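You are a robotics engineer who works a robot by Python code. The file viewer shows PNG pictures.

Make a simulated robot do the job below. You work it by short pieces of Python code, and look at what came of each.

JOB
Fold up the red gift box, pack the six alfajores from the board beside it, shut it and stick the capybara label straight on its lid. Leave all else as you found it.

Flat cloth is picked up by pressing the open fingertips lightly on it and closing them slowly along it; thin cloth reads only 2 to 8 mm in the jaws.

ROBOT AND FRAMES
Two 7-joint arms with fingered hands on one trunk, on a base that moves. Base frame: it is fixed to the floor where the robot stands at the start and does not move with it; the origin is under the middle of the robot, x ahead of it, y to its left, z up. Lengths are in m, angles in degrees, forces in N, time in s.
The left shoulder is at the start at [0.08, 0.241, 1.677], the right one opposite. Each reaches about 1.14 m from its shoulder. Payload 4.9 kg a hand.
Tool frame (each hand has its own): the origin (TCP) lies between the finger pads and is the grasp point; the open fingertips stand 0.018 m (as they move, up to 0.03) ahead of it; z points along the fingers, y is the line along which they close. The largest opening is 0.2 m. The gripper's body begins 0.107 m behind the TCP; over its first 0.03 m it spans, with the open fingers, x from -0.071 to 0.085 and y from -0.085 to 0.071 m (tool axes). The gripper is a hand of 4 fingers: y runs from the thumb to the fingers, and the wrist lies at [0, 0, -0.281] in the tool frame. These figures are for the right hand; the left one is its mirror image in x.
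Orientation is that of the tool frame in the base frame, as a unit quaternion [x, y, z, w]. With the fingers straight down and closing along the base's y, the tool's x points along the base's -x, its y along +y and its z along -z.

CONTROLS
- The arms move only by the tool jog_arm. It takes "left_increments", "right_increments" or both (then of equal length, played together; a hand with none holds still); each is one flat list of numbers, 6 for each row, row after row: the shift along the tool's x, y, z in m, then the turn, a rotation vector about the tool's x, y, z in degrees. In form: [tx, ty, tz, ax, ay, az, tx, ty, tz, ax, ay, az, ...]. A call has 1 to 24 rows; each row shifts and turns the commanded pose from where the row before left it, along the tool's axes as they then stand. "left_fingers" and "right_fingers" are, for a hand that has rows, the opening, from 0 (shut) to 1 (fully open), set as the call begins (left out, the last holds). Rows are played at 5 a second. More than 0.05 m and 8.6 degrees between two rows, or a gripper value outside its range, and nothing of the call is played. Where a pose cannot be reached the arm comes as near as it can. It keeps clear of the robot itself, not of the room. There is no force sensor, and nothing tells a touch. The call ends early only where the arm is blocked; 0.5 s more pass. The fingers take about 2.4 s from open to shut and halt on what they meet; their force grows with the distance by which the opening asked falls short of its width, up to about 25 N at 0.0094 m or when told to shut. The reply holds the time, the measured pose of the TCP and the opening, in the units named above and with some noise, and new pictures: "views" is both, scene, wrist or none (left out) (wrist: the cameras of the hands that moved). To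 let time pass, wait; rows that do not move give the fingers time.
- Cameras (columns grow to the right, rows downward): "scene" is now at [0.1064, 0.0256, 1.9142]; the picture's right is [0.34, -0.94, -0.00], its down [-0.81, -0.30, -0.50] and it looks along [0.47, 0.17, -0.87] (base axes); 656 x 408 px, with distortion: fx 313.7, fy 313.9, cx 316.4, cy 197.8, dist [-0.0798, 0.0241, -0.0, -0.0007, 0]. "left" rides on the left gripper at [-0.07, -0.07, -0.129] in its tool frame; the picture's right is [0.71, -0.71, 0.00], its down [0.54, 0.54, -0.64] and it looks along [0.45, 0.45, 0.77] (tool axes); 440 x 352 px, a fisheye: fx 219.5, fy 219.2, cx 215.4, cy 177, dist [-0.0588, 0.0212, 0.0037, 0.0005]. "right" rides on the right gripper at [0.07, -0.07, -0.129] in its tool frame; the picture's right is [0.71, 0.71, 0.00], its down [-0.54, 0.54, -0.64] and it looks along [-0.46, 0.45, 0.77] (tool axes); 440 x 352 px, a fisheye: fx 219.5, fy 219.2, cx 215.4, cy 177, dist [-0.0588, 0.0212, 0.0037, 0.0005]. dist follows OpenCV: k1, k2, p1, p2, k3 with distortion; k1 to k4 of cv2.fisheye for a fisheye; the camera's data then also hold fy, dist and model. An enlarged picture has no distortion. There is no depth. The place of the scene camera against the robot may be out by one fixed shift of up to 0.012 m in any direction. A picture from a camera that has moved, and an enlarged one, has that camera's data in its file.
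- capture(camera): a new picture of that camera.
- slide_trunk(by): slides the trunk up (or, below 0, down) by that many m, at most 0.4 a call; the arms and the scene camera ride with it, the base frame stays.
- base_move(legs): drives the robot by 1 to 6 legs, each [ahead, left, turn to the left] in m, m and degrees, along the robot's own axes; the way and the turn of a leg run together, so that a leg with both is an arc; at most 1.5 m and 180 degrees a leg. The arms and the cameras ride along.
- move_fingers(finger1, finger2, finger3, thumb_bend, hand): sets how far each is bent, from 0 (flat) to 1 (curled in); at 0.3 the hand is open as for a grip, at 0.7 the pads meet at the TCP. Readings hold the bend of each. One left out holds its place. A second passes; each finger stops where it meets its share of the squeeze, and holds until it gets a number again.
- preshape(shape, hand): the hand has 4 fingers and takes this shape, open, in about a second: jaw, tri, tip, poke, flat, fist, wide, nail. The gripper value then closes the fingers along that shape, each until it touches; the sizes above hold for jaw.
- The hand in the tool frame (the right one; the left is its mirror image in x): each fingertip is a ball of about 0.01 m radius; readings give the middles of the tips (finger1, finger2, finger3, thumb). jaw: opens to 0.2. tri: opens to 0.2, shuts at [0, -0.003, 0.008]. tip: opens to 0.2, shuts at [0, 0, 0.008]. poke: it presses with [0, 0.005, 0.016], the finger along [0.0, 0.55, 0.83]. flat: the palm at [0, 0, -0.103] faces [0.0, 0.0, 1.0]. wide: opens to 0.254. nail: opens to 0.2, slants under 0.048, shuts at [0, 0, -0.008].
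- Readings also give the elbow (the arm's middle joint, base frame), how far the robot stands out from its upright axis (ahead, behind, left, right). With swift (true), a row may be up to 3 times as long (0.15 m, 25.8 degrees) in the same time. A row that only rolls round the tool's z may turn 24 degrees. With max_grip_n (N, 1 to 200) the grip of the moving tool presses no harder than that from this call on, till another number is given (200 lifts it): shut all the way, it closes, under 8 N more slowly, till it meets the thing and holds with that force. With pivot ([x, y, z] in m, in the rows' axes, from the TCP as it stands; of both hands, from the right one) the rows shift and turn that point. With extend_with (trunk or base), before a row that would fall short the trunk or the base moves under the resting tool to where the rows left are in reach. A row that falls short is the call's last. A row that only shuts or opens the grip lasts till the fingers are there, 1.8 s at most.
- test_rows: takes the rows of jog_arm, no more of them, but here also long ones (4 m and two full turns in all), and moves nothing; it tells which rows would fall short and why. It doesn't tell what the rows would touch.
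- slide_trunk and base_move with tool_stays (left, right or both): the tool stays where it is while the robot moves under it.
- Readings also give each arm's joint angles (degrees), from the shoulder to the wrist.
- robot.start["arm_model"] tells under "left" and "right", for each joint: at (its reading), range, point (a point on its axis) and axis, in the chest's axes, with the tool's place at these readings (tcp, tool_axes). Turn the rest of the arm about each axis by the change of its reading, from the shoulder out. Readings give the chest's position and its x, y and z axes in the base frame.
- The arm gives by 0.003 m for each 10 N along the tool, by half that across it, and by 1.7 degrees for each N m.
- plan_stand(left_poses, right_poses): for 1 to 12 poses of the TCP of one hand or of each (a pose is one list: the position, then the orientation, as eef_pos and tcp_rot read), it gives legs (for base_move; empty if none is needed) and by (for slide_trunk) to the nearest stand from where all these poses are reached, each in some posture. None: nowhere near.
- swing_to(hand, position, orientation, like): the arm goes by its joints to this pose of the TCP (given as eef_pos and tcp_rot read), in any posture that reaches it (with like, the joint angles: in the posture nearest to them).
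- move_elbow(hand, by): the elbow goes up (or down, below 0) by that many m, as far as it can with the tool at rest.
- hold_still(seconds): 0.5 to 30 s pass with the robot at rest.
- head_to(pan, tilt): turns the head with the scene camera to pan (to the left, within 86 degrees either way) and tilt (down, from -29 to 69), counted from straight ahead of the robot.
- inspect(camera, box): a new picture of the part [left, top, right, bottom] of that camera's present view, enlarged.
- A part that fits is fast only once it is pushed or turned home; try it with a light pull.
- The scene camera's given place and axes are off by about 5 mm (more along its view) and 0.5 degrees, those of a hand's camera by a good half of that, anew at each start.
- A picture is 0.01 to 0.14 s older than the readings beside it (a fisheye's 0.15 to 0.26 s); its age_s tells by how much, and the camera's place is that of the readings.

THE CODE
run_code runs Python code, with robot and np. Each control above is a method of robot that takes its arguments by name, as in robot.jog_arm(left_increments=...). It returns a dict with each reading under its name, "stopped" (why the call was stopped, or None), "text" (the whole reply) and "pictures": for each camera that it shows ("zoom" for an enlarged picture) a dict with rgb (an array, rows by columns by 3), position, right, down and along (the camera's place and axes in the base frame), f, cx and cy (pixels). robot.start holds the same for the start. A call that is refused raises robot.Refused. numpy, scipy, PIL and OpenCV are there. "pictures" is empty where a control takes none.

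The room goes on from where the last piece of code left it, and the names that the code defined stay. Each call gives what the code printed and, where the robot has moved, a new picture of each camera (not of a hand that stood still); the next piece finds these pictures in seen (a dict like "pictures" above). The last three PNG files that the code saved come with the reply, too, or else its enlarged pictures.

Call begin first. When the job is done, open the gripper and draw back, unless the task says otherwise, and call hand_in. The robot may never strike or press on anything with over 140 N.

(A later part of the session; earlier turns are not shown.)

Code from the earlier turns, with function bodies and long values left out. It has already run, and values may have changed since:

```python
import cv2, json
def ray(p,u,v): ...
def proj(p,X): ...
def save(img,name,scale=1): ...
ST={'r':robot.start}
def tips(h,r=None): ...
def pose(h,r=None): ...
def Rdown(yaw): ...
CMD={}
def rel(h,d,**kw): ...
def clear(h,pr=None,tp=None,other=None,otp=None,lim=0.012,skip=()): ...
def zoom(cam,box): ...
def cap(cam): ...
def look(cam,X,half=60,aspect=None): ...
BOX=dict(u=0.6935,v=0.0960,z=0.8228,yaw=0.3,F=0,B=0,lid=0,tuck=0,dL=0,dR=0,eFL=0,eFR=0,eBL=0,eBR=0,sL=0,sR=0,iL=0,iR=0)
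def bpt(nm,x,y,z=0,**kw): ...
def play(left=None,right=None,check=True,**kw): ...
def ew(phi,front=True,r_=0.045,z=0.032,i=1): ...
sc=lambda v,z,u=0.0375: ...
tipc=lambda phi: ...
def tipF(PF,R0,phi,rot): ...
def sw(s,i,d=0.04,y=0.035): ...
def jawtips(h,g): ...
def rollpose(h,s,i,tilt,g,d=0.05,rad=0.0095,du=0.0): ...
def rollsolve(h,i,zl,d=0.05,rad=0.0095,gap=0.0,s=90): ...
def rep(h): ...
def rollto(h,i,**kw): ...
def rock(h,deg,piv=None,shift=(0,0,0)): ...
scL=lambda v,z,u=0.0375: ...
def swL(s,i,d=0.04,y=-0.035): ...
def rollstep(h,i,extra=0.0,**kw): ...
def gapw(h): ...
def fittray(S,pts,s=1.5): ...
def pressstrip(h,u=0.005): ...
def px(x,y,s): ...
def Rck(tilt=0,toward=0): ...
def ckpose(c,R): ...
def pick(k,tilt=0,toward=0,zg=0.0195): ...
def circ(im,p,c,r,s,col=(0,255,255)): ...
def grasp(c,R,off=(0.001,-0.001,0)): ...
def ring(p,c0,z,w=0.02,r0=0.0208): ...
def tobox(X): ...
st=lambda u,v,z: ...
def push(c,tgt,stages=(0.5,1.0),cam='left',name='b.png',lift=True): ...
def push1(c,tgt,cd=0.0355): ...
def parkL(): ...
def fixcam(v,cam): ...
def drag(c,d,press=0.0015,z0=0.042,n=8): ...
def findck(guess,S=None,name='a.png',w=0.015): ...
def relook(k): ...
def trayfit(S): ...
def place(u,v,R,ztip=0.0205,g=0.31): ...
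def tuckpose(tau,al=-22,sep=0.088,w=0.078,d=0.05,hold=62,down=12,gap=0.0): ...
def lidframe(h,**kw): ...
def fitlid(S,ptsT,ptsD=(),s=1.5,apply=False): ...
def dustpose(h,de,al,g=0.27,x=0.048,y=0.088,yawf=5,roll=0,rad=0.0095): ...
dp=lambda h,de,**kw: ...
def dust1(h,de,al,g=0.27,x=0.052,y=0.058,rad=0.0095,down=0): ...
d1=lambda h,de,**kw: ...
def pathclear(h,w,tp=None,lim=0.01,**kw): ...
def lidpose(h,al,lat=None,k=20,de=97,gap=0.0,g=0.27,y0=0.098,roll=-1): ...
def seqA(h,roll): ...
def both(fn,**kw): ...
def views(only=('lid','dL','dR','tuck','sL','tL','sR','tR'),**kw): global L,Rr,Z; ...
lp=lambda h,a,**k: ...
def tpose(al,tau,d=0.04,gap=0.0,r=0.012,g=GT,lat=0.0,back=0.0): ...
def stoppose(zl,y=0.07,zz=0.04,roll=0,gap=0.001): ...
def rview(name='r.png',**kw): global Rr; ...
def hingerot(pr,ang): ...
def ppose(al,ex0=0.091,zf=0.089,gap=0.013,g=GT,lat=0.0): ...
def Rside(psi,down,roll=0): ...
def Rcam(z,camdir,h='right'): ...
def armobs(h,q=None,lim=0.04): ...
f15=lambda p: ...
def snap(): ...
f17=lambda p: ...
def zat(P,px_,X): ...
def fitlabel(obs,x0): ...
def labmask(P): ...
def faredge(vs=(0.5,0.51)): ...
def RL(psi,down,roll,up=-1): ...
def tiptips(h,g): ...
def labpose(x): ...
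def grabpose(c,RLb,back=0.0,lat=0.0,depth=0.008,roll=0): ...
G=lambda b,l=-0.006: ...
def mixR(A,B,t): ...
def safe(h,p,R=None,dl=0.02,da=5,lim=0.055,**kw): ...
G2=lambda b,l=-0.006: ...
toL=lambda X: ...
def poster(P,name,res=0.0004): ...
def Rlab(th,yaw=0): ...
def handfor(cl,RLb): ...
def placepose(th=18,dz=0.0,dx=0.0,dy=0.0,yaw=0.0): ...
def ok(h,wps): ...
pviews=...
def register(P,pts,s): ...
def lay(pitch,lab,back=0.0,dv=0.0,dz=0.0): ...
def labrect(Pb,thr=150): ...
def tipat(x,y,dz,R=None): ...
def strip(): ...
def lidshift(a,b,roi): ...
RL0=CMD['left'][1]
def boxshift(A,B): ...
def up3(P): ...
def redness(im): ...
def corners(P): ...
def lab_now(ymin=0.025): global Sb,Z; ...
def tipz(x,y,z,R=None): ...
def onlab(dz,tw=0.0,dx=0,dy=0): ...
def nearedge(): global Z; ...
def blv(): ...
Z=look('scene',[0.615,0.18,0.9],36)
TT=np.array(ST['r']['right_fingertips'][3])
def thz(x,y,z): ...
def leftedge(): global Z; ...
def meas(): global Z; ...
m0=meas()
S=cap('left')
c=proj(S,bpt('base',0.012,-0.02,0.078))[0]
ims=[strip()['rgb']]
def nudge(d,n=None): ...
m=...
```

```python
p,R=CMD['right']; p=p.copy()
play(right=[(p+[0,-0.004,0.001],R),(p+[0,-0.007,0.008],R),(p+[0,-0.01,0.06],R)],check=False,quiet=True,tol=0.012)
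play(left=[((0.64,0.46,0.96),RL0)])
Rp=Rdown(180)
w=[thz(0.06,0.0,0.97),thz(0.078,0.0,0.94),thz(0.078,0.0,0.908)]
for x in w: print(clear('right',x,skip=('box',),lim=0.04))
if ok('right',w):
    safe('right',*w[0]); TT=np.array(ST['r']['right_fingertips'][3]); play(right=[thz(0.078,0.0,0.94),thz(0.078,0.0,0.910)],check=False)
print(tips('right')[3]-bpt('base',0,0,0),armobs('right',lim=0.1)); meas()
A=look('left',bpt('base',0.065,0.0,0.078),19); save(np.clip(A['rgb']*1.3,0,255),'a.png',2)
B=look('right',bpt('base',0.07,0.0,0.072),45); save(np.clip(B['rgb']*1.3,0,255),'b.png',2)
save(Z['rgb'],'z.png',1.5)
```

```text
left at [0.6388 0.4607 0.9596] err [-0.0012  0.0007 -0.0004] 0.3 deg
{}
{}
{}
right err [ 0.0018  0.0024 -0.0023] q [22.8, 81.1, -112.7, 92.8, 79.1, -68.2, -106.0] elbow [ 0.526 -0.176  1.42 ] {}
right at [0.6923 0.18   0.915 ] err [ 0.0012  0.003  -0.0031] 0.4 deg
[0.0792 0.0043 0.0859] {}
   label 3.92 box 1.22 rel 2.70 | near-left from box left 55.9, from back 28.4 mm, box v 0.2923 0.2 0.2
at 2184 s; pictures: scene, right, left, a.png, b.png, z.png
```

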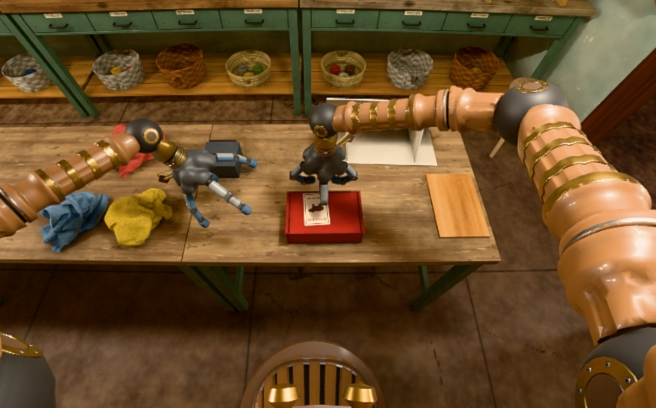

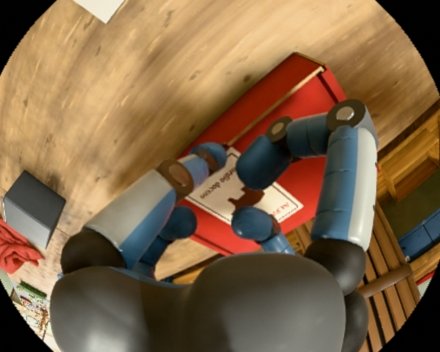

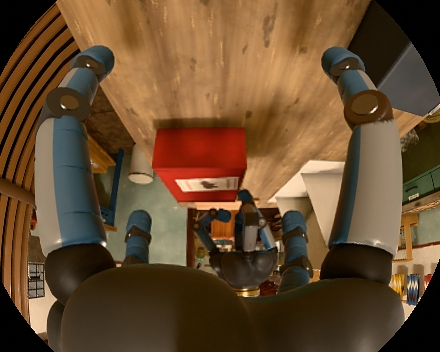

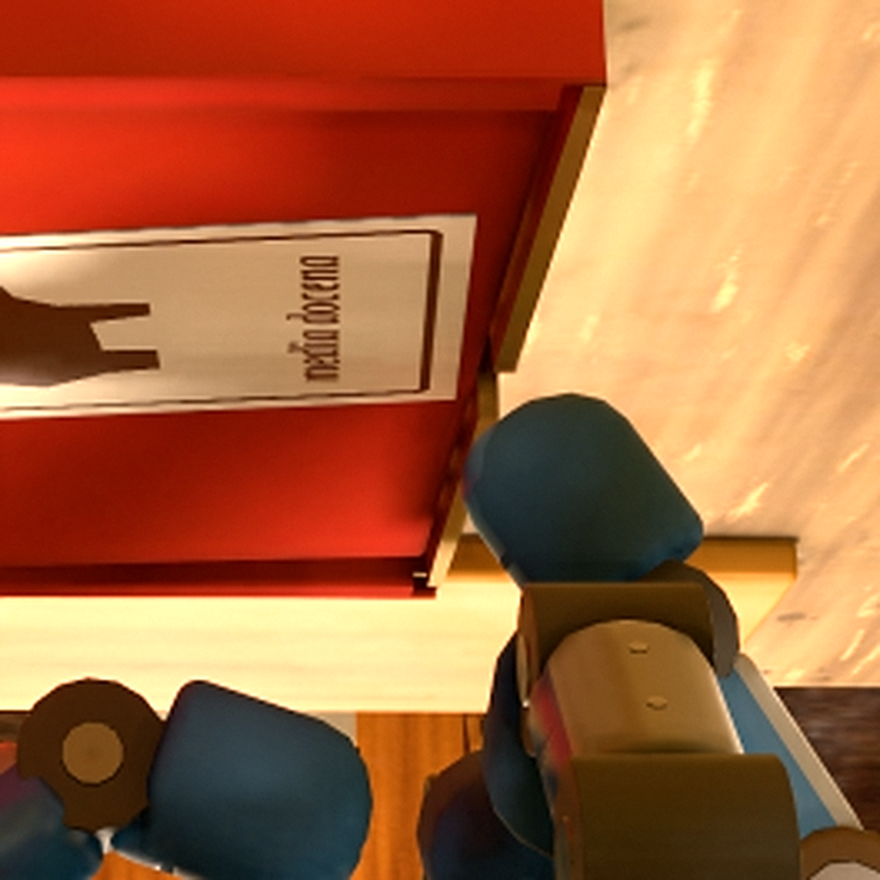

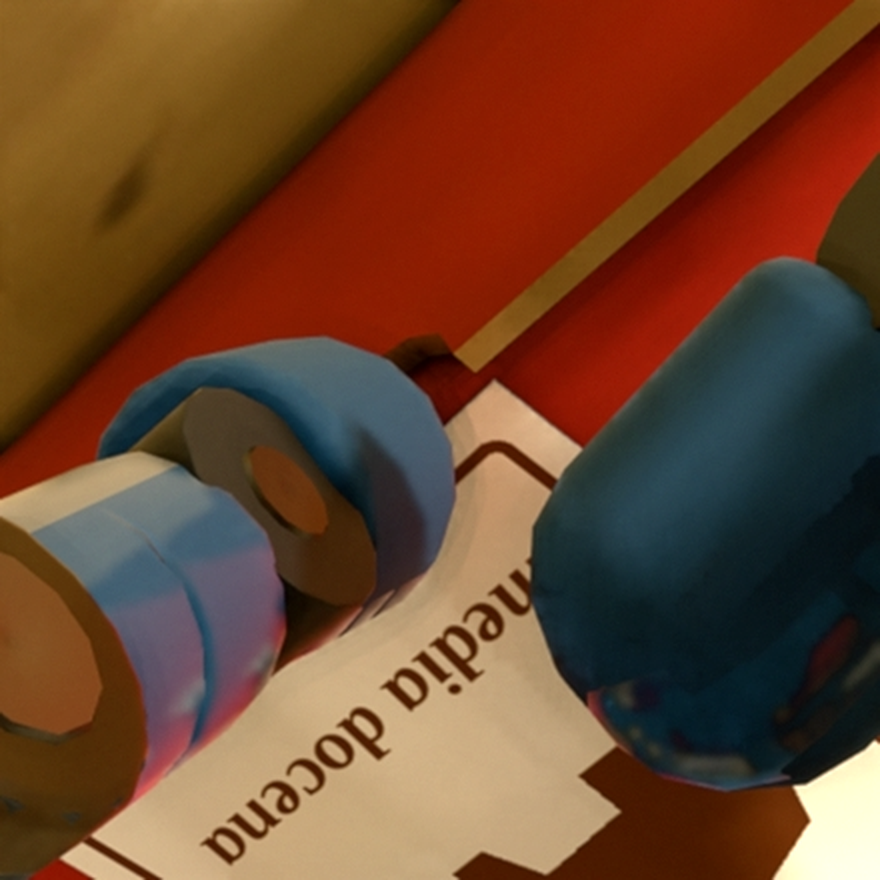

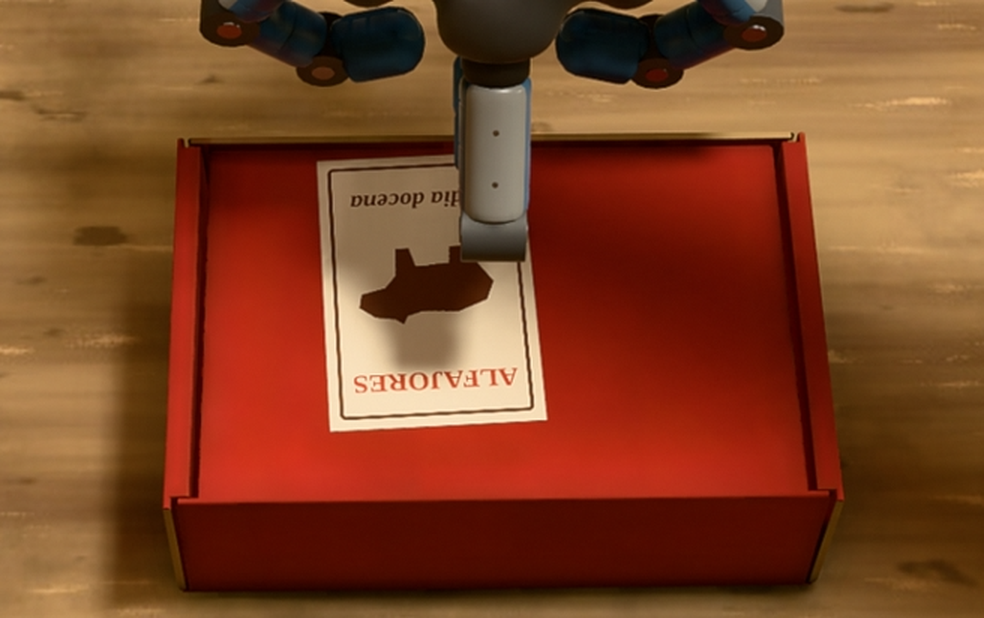

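```python
S=cap('left'); c=proj(S,bpt('base',0.065,0.0,0.078))[0]; BX=[c[0]-14,c[1]-14,c[0]+14,c[1]+14]
def grid(ims,g=1.3):
    ims=list(ims)
    while len(ims)<6: ims.append(ims[-1]*0)
    save(np.clip(np.vstack([np.hstack([i[60:360] for i in ims[:3]]),np.hstack([i[60:360] for i in ims[3:6]])])*g,0,255),'a.png',1.1)
ims=[strip()['rgb']]
nudge([-0.006,-0.0015,0.001],2); ims.append(strip()['rgb'])
for i in range(3):
    nudge([0,0,-0.0015],1); ims.append(strip()['rgb'])
grid(ims)
```

```text
err [ 1.4  3.  -2.6] tip [0.0734 0.0029 0.0874] defl [0. 0. 0.]
   label 3.85 box 1.27 rel 2.58 | near-left from box left 55.7, from back 28.3 mm, box v 0.2922 0.2 0.2
err [ 1.4  3.7 -2.4] tip [0.0734 0.0036 0.0861] defl [0. 0. 0.]
   label 3.86 box 1.26 rel 2.60 | near-left from box left 55.7, from back 28.3 mm, box v 0.2923 0.2 0.2
err [ 1.5  2.5 -1.4] tip [0.0734 0.0024 0.0856] defl [0. 0. 0.]
   label 3.86 box 1.26 rel 2.59 | near-left from box left 55.7, from back 28.3 mm, box v 0.2922 0.2 0.2
err [ 1.8  2.  -2.1] tip [0.0738 0.0019 0.0834] defl [0. 0. 0.]
   label 3.87 box 1.26 rel 2.60 | near-left from box left 55.7, from back 28.3 mm, box v 0.2922 0.2 0.2
at 2186 s; pictures: scene, right, a.png
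```

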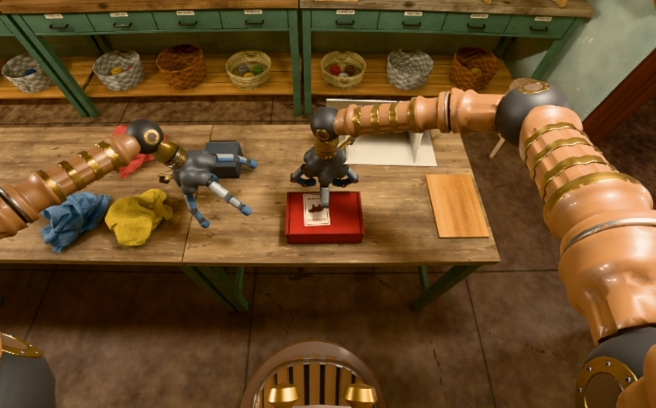

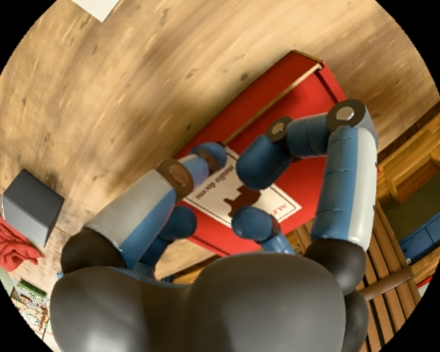

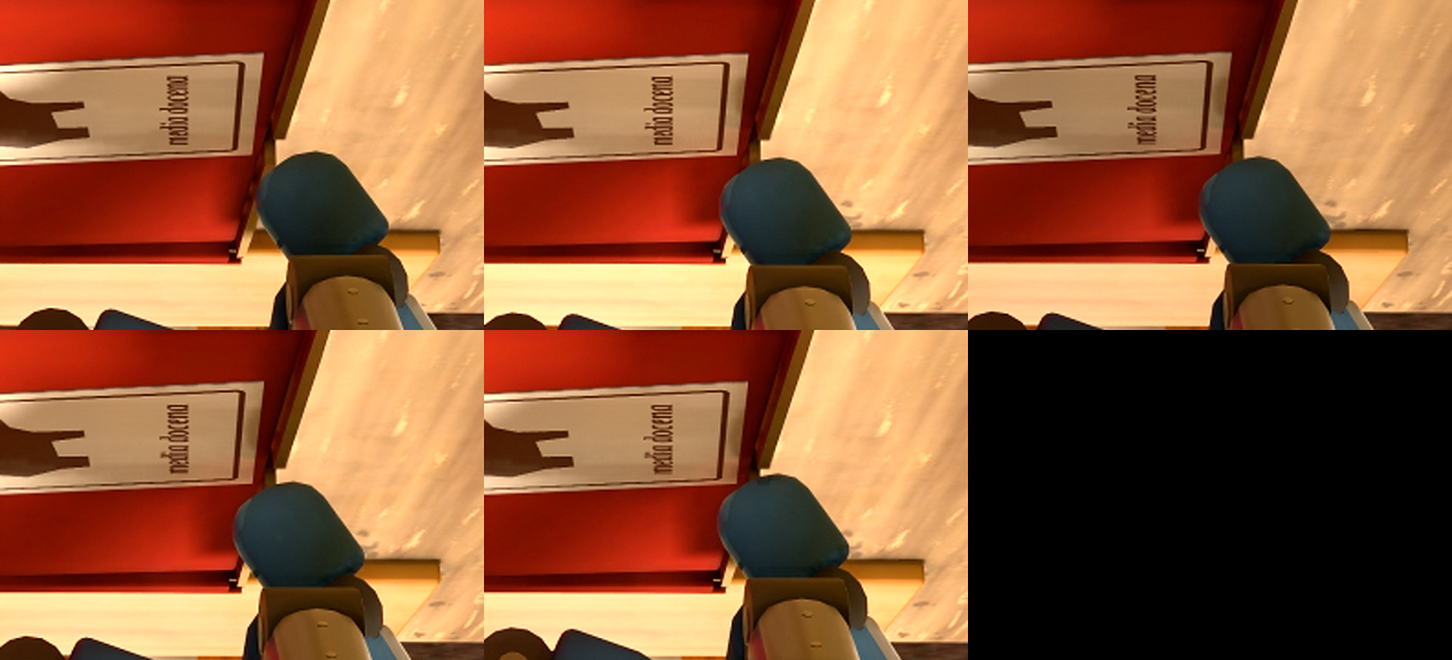

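```python
ims=[strip()['rgb']]
nudge([-0.0015,0,-0.0015],2); ims.append(strip()['rgb'])
nudge([-0.001,0,-0.001],1); ims.append(strip()['rgb'])
g0=28.3
for i in range(3):
    m=nudge([-0.002,0,0],2); ims.append(strip()['rgb'])
    if g0-m[2]>5: break
grid(ims); save(Z['rgb'],'z.png',1.5)
```

```text
err [ 2.   2.  -2.5] tip [0.0725 0.0018 0.0815] defl [0. 0. 0.]
   label 3.87 box 1.27 rel 2.60 | near-left from box left 55.7, from back 28.3 mm, box v 0.2922 0.2 0.2
err [ 2.1  1.4 -2.9] tip [0.0716 0.0013 0.0801] defl [0. 0. 0.]
   label 3.87 box 1.27 rel 2.59 | near-left from box left 55.7, from back 28.3 mm, box v 0.2922 0.2 0.2
err [ 2.9  1.6 -1.2] tip [0.0703 0.0015 0.0813] defl [-0.1  0.1  0.5]
   label 3.89 box 1.25 rel 2.64 | near-left from box left 55.7, from back 28.3 mm, box v 0.2923 0.2 0.2
err [ 2.4  2.1 -1.1] tip [0.0681 0.0017 0.0814] defl [ 0.3 -0.2  0.5]
   label 3.91 box 1.28 rel 2.63 | near-left from box left 55.8, from back 28.5 mm, box v 0.2923 0.2 0.2
err [ 1.   2.6 -2.8] tip [0.0625 0.0022 0.0814] defl [ 0.2  2.  -1.2]
   label 3.24 box 0.44 rel 2.80 | near-left from box left 55.6, from back 27.3 mm, box v 0.2929 0.2 0.1
at 2190 s; pictures: scene, right, a.png, z.png
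```

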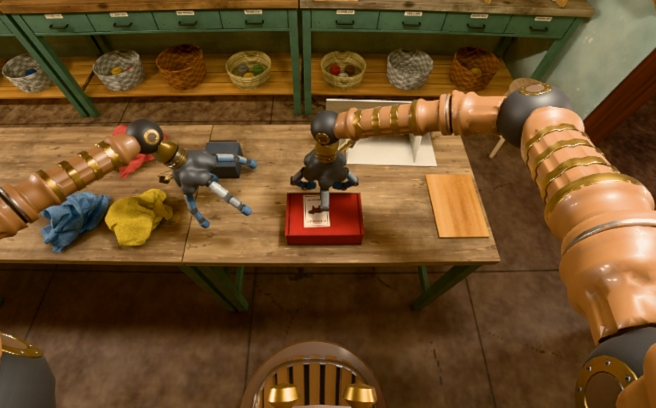

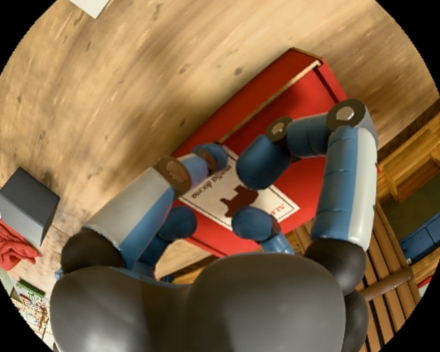

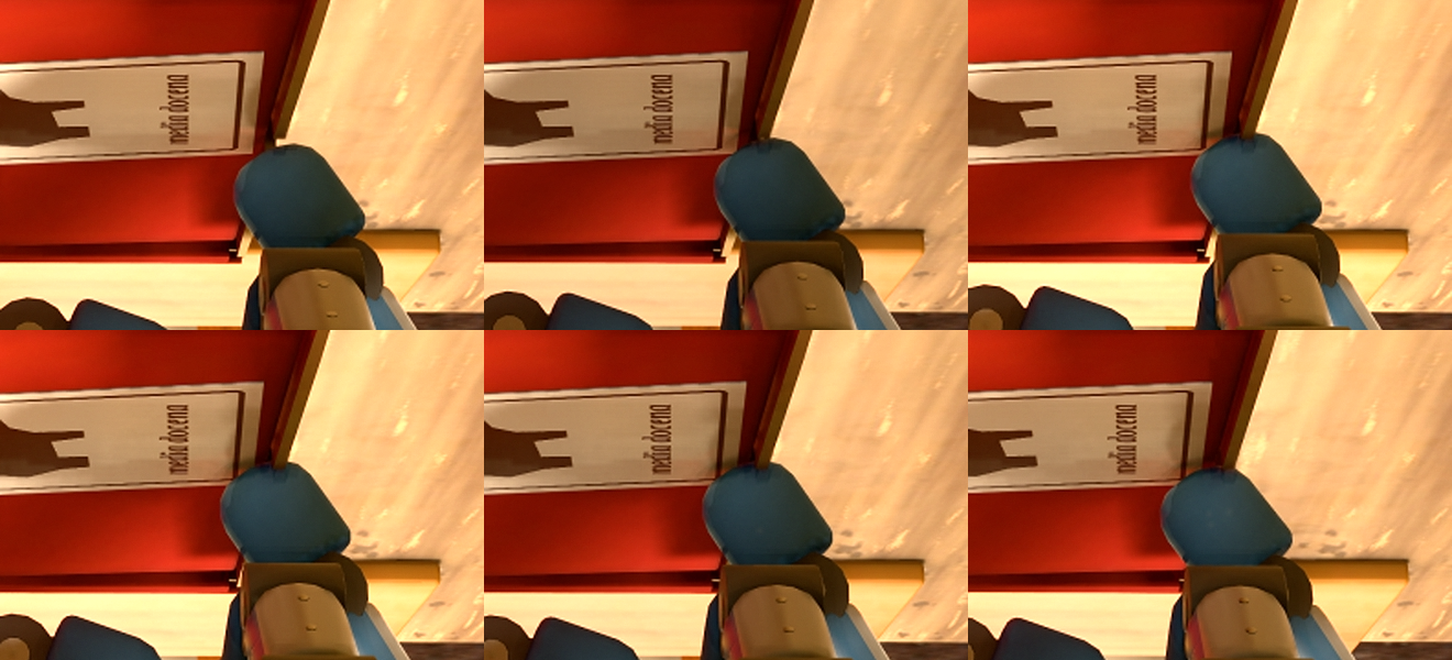

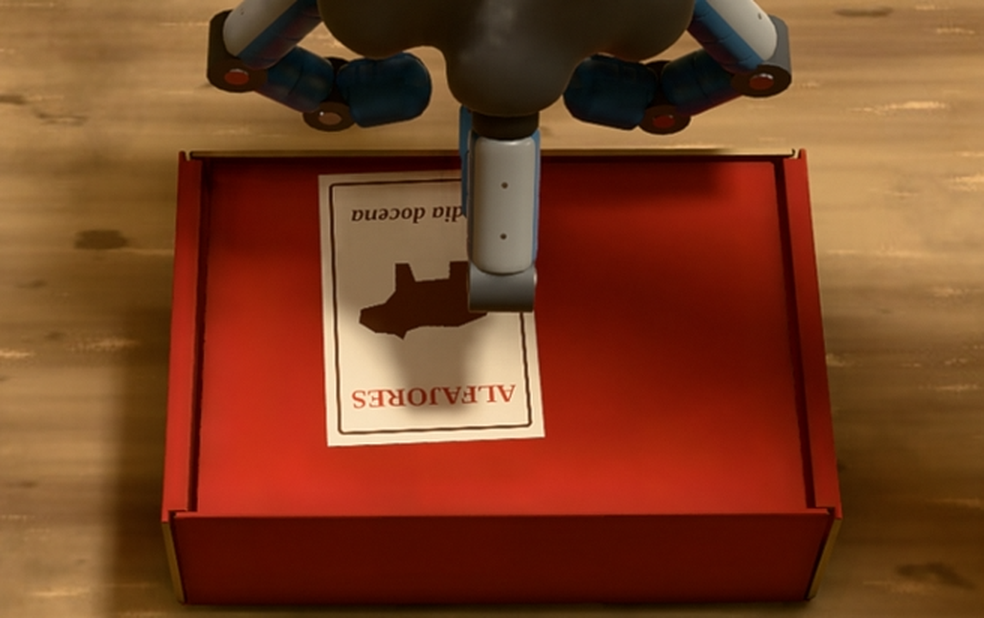

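```python
def meas(xa=0,xb_=220):
    global Z
    Z=look('scene',[0.615,0.18,0.9],36); im=up3(Z).astype(np.float32); r=(im[...,0]-im[...,1])/(im[...,0]+im[...,1]+10)
    c=corners(Z)['BL']; yb=int(c[1]*2); x0=int(c[0]*2)
    def onl(a,b,z=0.896):
        o,d=ray(Z,(a+.5)/3-.5,(b+.5)/3-.5); return (o+(z-o[2])/d[2]*d)[:2]
    def vline(xs,y0,y1,sig,sg):
        out=[]
        for x in xs:
            g=sg*np.gradient(cv2.GaussianBlur(sig[y0:y1,x-4:x+5].mean(1)[None],(0,1),2)[0]); i=int(np.clip(g.argmax(),1,len(g)-2)); out.append(y0+i+0.5*(g[i-1]-g[i+1])/(g[i-1]-2*g[i]+g[i+1]+1e-9))
        return np.array(out)
    yy=yb-190; xl=x0+150+np.gradient(cv2.GaussianBlur(r[yy-10:yy+10,x0+150:x0+560].mean(0)[None],(0,1),2)[0]).argmin()
    a,b=xl+45+xa,xl+45+xb_; xs=np.arange(a,b,8); ys=vline(xs,yb-172,yb-25,r,1); pf=np.polyfit(xs,ys,1); A,B=onl(a,np.polyval(pf,a)),onl(b,np.polyval(pf,b)); la=np.degrees(np.arctan2(*(A-B)[::-1]))-90
    xs2=np.arange(x0+90,x0+570,12); y2=vline(xs2,yb-25,yb+25,im[...,0],-1); p2=np.polyfit(xs2,y2,1); A2,B2=onl(xs2[0],np.polyval(p2,xs2[0])),onl(xs2[-1],np.polyval(p2,xs2[-1])); ba=np.degrees(np.arctan2(*(A2-B2)[::-1]))-90
    BLw=onl(c[0]*2,c[1]*2); xm=xl+210; gap=(onl(xm,np.polyval(pf,xm))-onl(xm,np.polyval(p2,xm)))[0]*1000; lf=(BLw[1]-onl(xl,yy)[1])*1000
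    print('   label %.2f box %.2f rel %.2f | near-left from box left %.1f, from back %.1f mm, BL %s'%(la,ba,la-ba,lf,gap,BLw.round(4)),np.std(ys-np.polyval(pf,xs)).round(1),np.std(y2-np.polyval(p2,xs2)).round(1)); return la-ba,lf,gap,BLw
m0=meas(); ims=[strip()['rgb']]
for i in range(3):
    m=nudge([-0.002,0,0],2); ims.append(strip()['rgb'])
    if m0[3][0]-m[3][0]>0.003: break
grid(ims); save(Z['rgb'],'z.png',1.5)
```

```text
label 3.25 box 0.82 rel 2.43 | near-left from box left 55.5, from back 27.9 mm, BL [0.5337 0.2929] 0.2 0.1
err [ 2.2  2.4 -0.3] tip [0.0624 0.0023 0.0828] defl [ 0.   1.3 -0.1]
   label 3.20 box 0.82 rel 2.38 | near-left from box left 55.3, from back 28.0 mm, BL [0.5336 0.2928] 0.2 0.1
err [ 2.5  2.6 -0. ] tip [0.0621 0.0023 0.0827] defl [ 0.2 -0.1  0.3]
   label 3.16 box 0.82 rel 2.33 | near-left from box left 55.5, from back 28.0 mm, BL [0.5337 0.2929] 0.2 0.1
err [ 2.8  1.7 -1. ] tip [0.0599 0.0013 0.0824] defl [ 0.3  0.4 -0.4]
   label 3.14 box 0.83 rel 2.31 | near-left from box left 55.5, from back 28.0 mm, BL [0.5337 0.2929] 0.2 0.1
at 2192 s; pictures: scene, right, a.png, z.png
```

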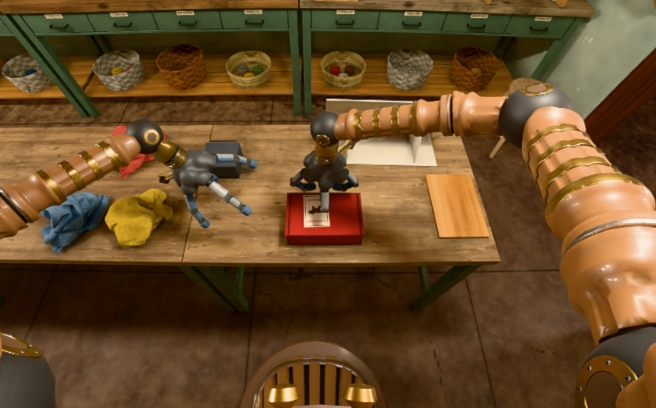

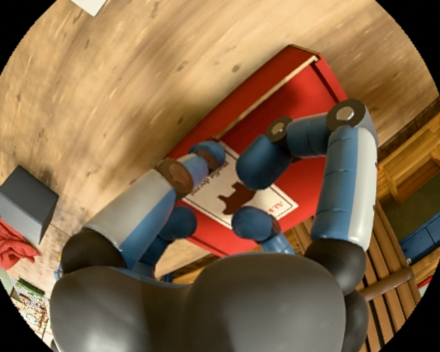

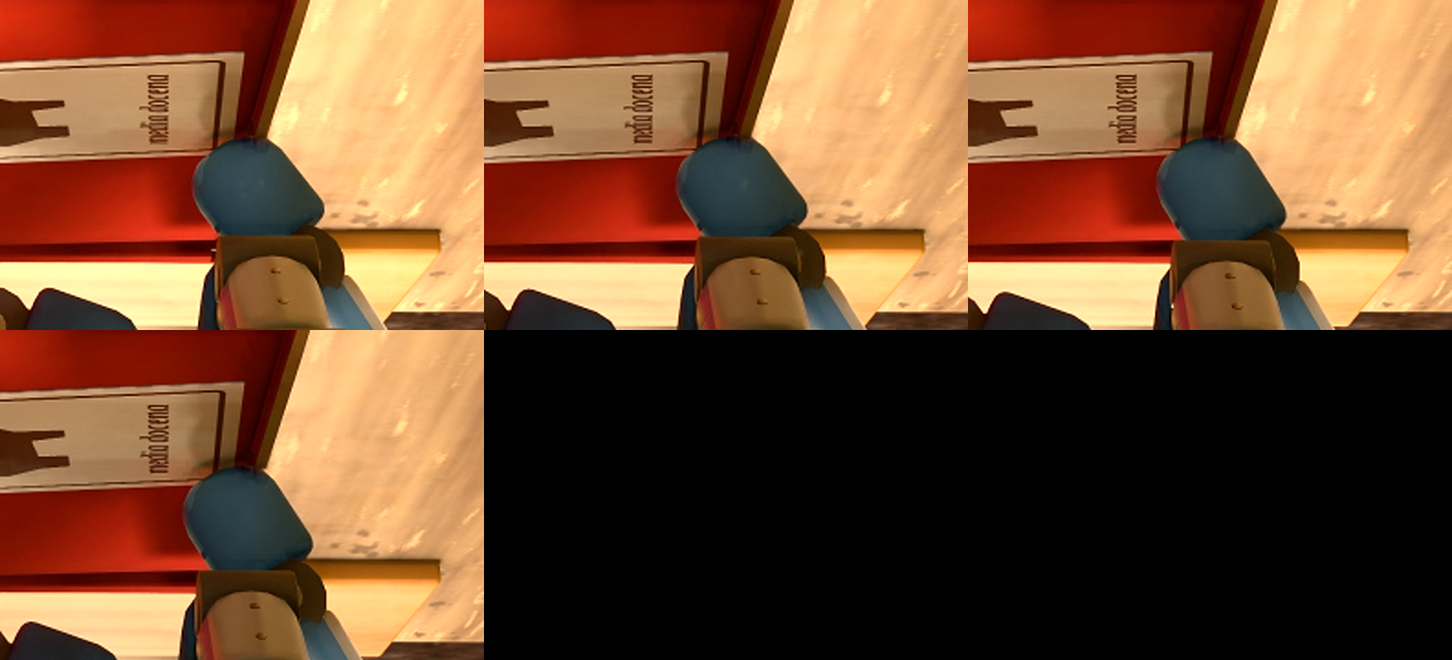

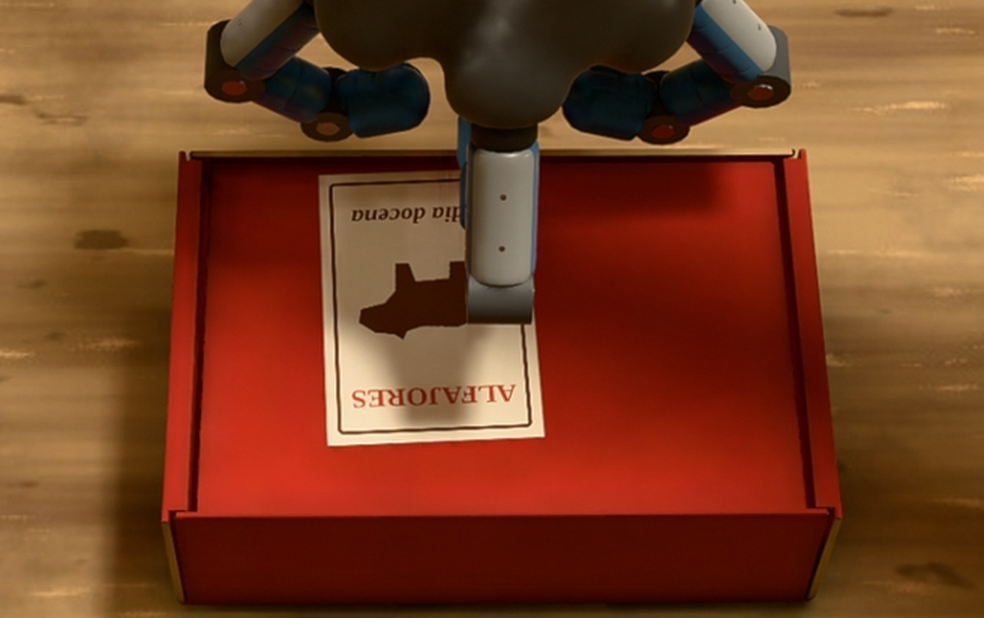

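```python
ims=[strip()['rgb']]
for i in range(3):
    m=nudge([-0.0015,0,0],2); ims.append(strip()['rgb'])
    if m0[3][0]-m[3][0]>0.003: break
grid(ims); save(Z['rgb'],'z.png',1.5)
B=look('right',tips('right')[3]-[0,0,0.008],30); save(np.clip(B['rgb']*1.3,0,255),'b.png',2)
```

```text
err [ 2.2  2.1 -0.7] tip [0.0573 0.0014 0.0832] defl [ 0.6  0.9 -0.9]
   label 3.14 box 0.82 rel 2.32 | near-left from box left 55.5, from back 28.0 mm, BL [0.5338 0.293 ] 0.2 0.1
err [ 0.8  2.9 -1.3] tip [0.0547 0.0024 0.0818] defl [ 0.4  0.6 -0.1]
   label 3.12 box 0.84 rel 2.28 | near-left from box left 55.5, from back 28.0 mm, BL [0.5337 0.2929] 0.2 0.1
err [ 1.6  1.6 -0.5] tip [0.0546 0.0015 0.0831] defl [ 0.   0.  -0.6]
   label 3.14 box 0.82 rel 2.32 | near-left from box left 55.3, from back 28.0 mm, BL [0.5338 0.2927] 0.2 0.1
at 2194 s; pictures: scene, right, a.png, z.png, b.png
```

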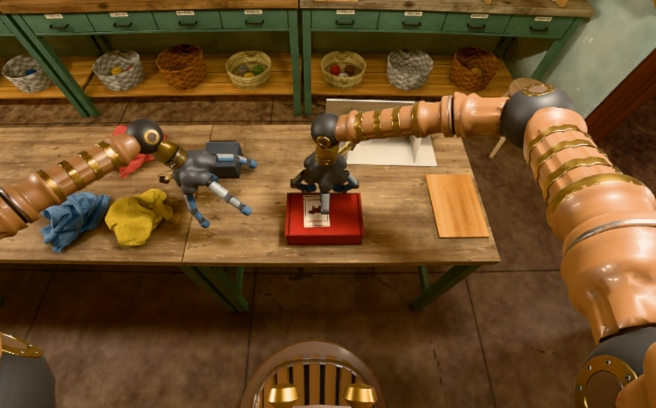

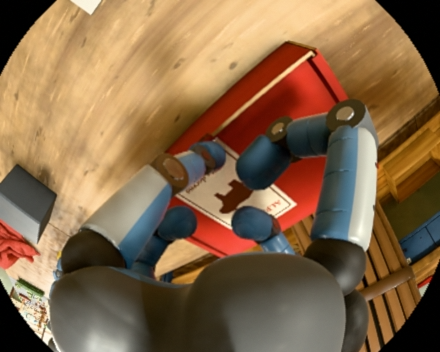

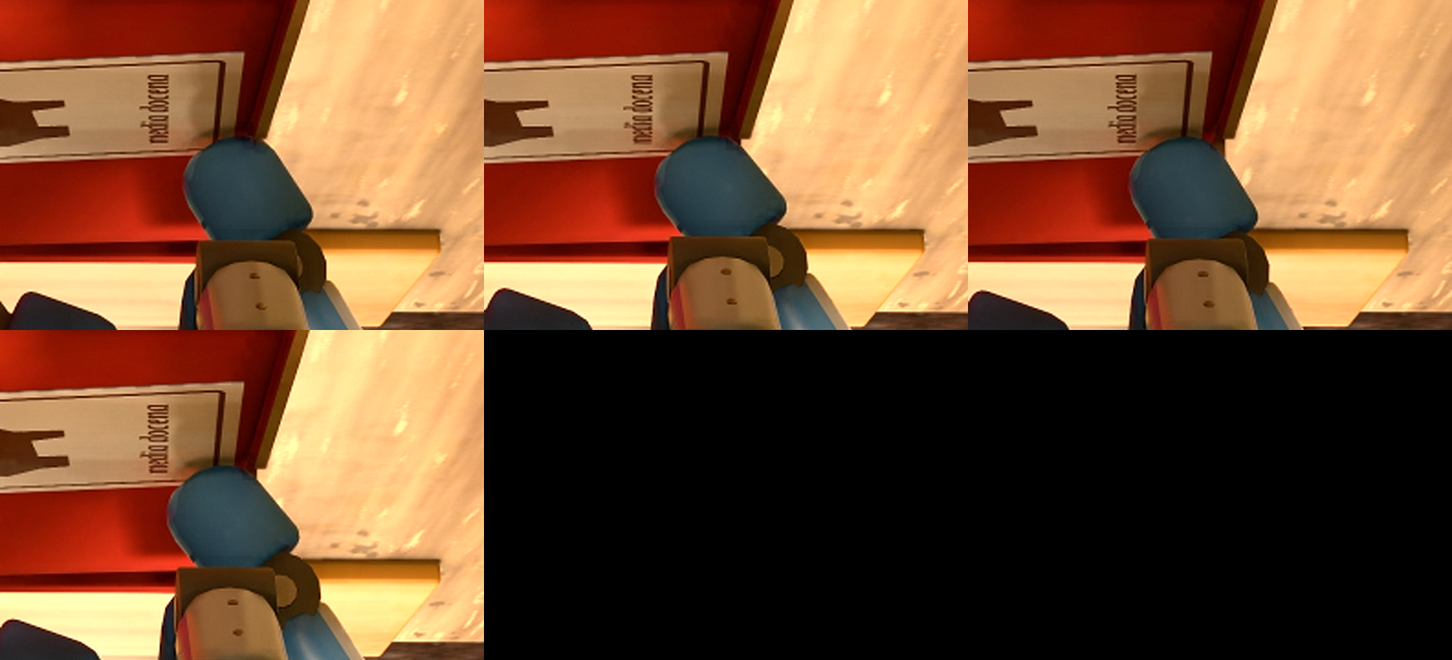

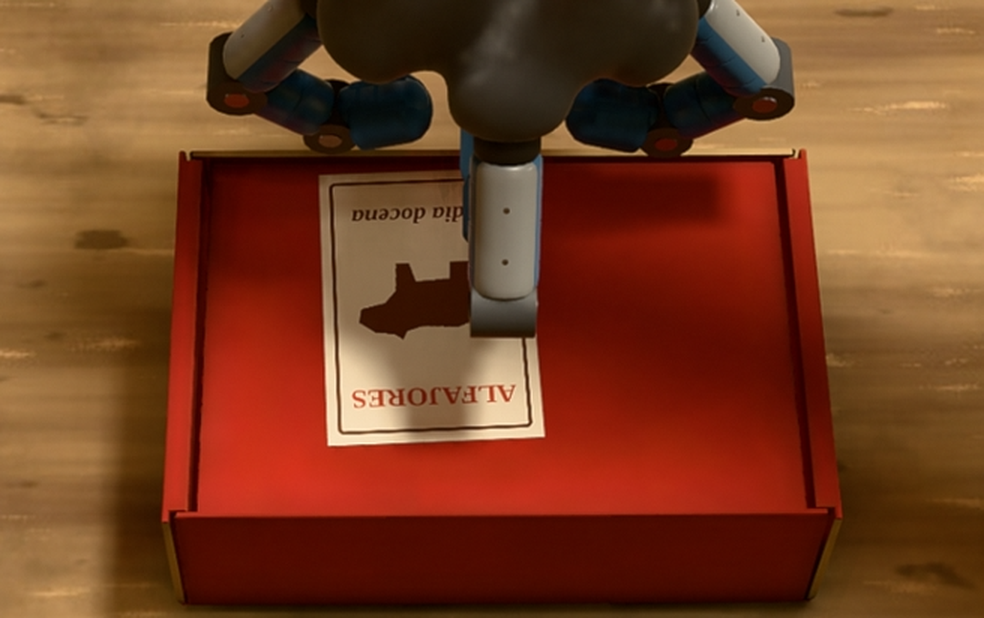

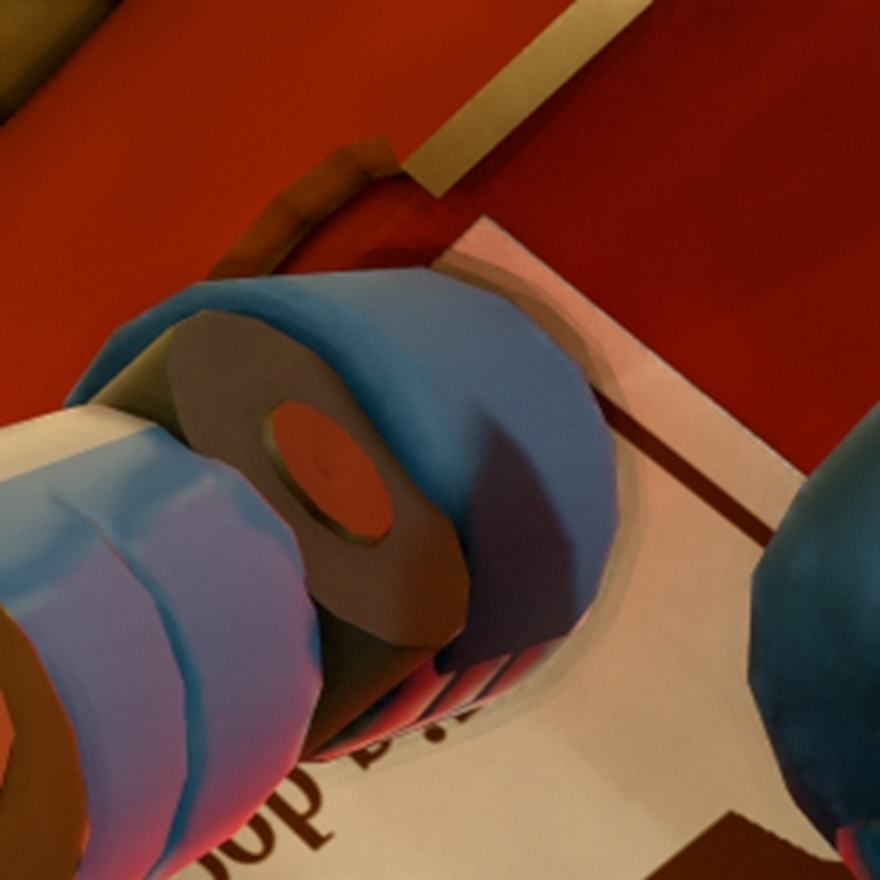

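```python
p,R=CMD['right']; p=p.copy()
play(right=[(p+[0.001,0,0.006],R),(p+[0,0,0.03],R)],check=False,quiet=True,tol=0.012)
BOX['u']=0.6097; BOX['v']=0.1762; BOX['yaw']=0.55
m0=meas()
w=[thz(0.022,0.078,0.935),thz(0.022,0.078,0.912)]
for x in w: print(clear('right',x,skip=('box',),lim=0.03))
if ok('right',w): safe('right',*w[0]); play(right=w[1:],check=False)
S=cap('left'); c=proj(S,bpt('base',0.02,0.06,0.078))[0]; BX=[c[0]-20,c[1]-20,c[0]+20,c[1]+20]; ims=[strip()['rgb']]
for z in (0.908,0.9065,0.9052,0.904):
    play(right=[thz(0.022,0.078,z)],check=False,quiet=True,tol=0.012); e=(pose('right')[0]-CMD['right'][0])*1000
    print(z,'err',e.round(1),'tip',(tips('right')[3]-bpt('base',0,0,0)).round(4),'defl',((np.array(ST['r']['right_fingertips'][3])-TT)*1000).round(1)); ims.append(strip()['rgb'])
    if e[2]>-0.3: break
meas(); grid(ims); save(Z['rgb'],'z.png',1.5)
```

```text
label 3.24 box 0.89 rel 2.36 | near-left from box left 55.5, from back 27.8 mm, BL [0.5338 0.2929] 0.2 0.2
{}
{}
right err [-0.0002  0.0019 -0.0027] q [15.0, 76.8, -113.2, 91.3, 75.0, -67.5, -97.9] elbow [ 0.536 -0.114  1.388] {}
right at [0.6313 0.2563 0.9169] err [ 0.0009  0.0022 -0.0032] 0.2 deg
0.908 err [ 2.   1.7 -4.2] tip [0.0228 0.079  0.0827] defl [0.9 0.4 0.1]
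0.9065 err [ 2.1  1.5 -3.1] tip [0.023  0.0789 0.0823] defl [0.9 0.4 0.1]
0.9052 err [ 1.6  1.3 -0.9] tip [0.0212 0.0788 0.0835] defl [ 0.7  1.7 -0.2]
0.904 err [2.1 1.2 0.1] tip [0.0217 0.0791 0.084 ] defl [ 0.4  1.6 -0.9]
   label 3.31 box 0.81 rel 2.50 | near-left from box left 55.4, from back 27.9 mm, BL [0.5339 0.2929] 0.2 0.2
at 2201 s; pictures: scene, right, a.png, z.png
```

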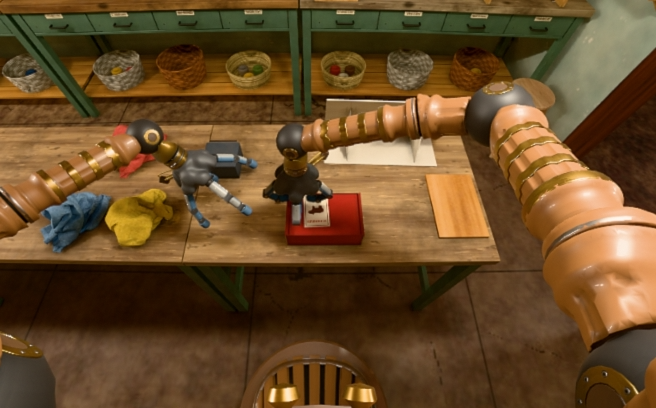

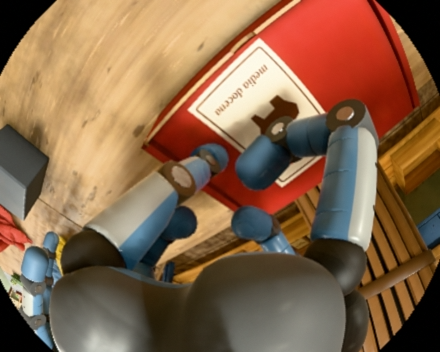

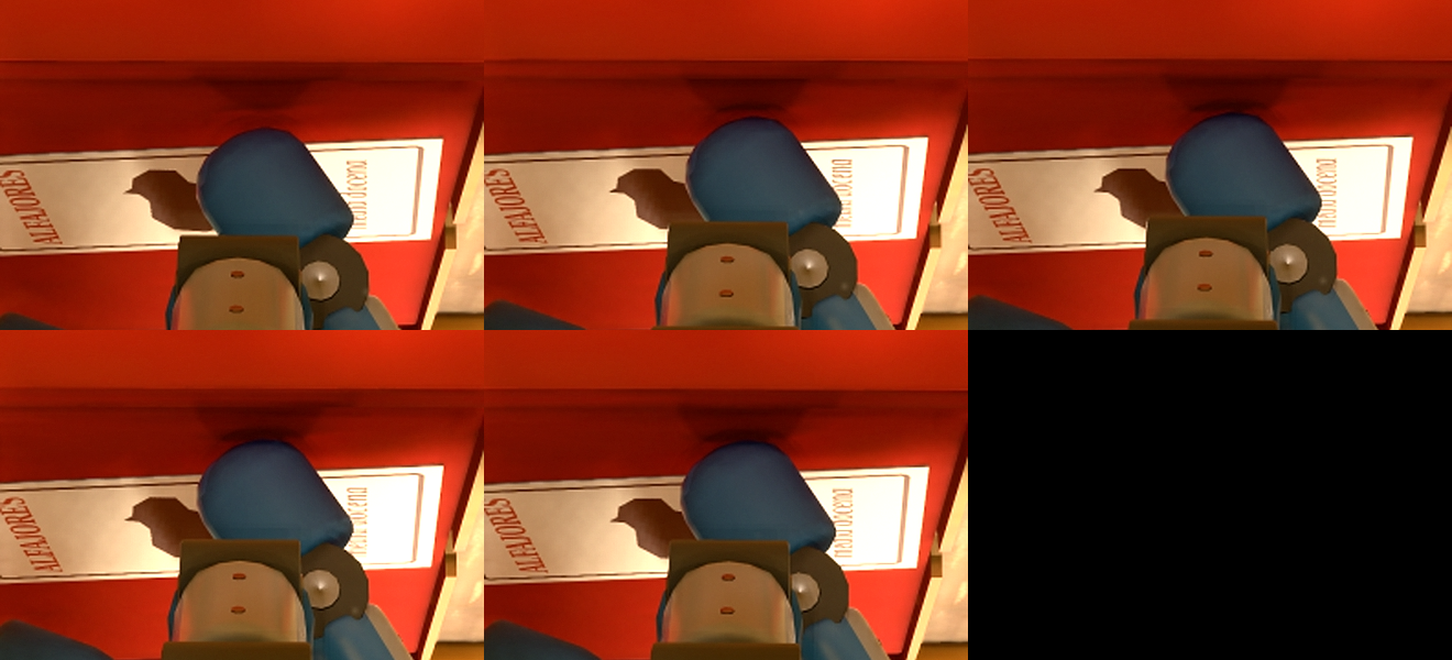

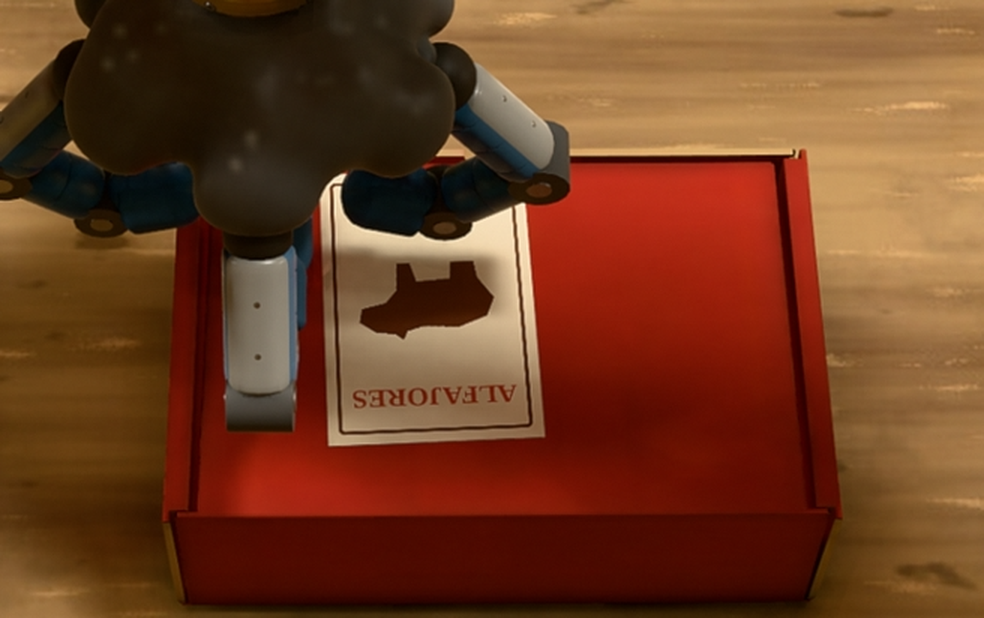

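```python
S=cap('left'); c=proj(S,bpt('base',0.008,0.05,0.078))[0]; BX2=[c[0]-40,c[1]-40,c[0]+40,c[1]+40]
def lmeas(cols=(-0.038,0.058)):
    global A
    A=zoom('left',BX2); im=up3(A).astype(np.float32); r=(im[...,0]-im[...,1])/(im[...,0]+im[...,1]+10); out=[]
    for x in cols:
        ys=np.arange(0.100,0.025,-0.0001); P=np.array([bpt('base',x,y,0.0735-0.031*x) for y in ys]); q=(proj(A,P)+.5)*3-.5
        s=sum(cv2.remap(r,(q[:,0]+k).astype(np.float32)[None],q[:,1].astype(np.float32)[None],cv2.INTER_LINEAR)[0] for k in (-4,-2,0,2,4))/5
        g=np.gradient(cv2.GaussianBlur(s[None],(0,1),5)[0]); thr=g.min()*0.7; i=np.argmax(g<thr); i=i+g[i:i+15].argmin(); out.append(ys[i]*1000)
    yaw=np.degrees(np.arctan((out[1]-out[0])/(1000*(cols[1]-cols[0])))); print('   left edge near %.1f far %.1f yaw %.2f'%(*out,yaw)); return out[0],out[1],yaw
def nudge(d,n=None):
    p,R=CMD['right']; p=p.copy(); d=np.array(d,float); n=n or max(1,int(np.ceil(np.linalg.norm(d)/0.001)))
    play(right=[(p+d*i/n,R) for i in range(1,n+1)],check=False,quiet=True,tol=0.012)
    e=(pose('right')[0]-CMD['right'][0])*1000; t=tips('right')[3]-bpt('base',0,0,0)
    print('err',e.round(1),'tip',t.round(4),'defl',((np.array(ST['r']['right_fingertips'][3])-TT)*1000).round(1)); return lmeas()
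l0=nudge([0,0,0.0008]); ims=[strip()['rgb']]
nudge([0,-0.008,0]); ims.append(strip()['rgb'])
for i in range(4):
    l=nudge([0,-0.003,0]); ims.append(strip()['rgb'])
    if l0[1]-l[1]>1.0: break
meas(); grid(ims); save(A['rgb'],'l.png',2); save(Z['rgb'],'z.png',1.5)
```

```text
err [ 2.   1.2 -0.7] tip [0.0216 0.079  0.084 ] defl [ 0.4  1.6 -0.9]
   left edge near 65.1 far 69.9 yaw 2.86
err [ 2.4  2.5 -1.3] tip [0.0241 0.0727 0.0829] defl [ 0.1 -0.5 -0.4]
   left edge near 65.5 far 70.6 yaw 3.04
err [ 1.   3.2 -0.3] tip [0.022 0.07  0.083] defl [0.4 0.2 0.5]
   left edge near 65.1 far 70.3 yaw 3.10
err [ 1.5  4.3 -1.4] tip [0.0227 0.0689 0.0829] defl [-0.4  0.  -0.5]
   left edge near 64.0 far 68.9 yaw 2.92
   label -7.72 box 0.65 rel -8.37 | near-left from box left 32.0, from back 27.0 mm, BL [0.5341 0.2915] 6.3 0.2
at 2206 s; pictures: scene, right, a.png, l.png, z.png
```

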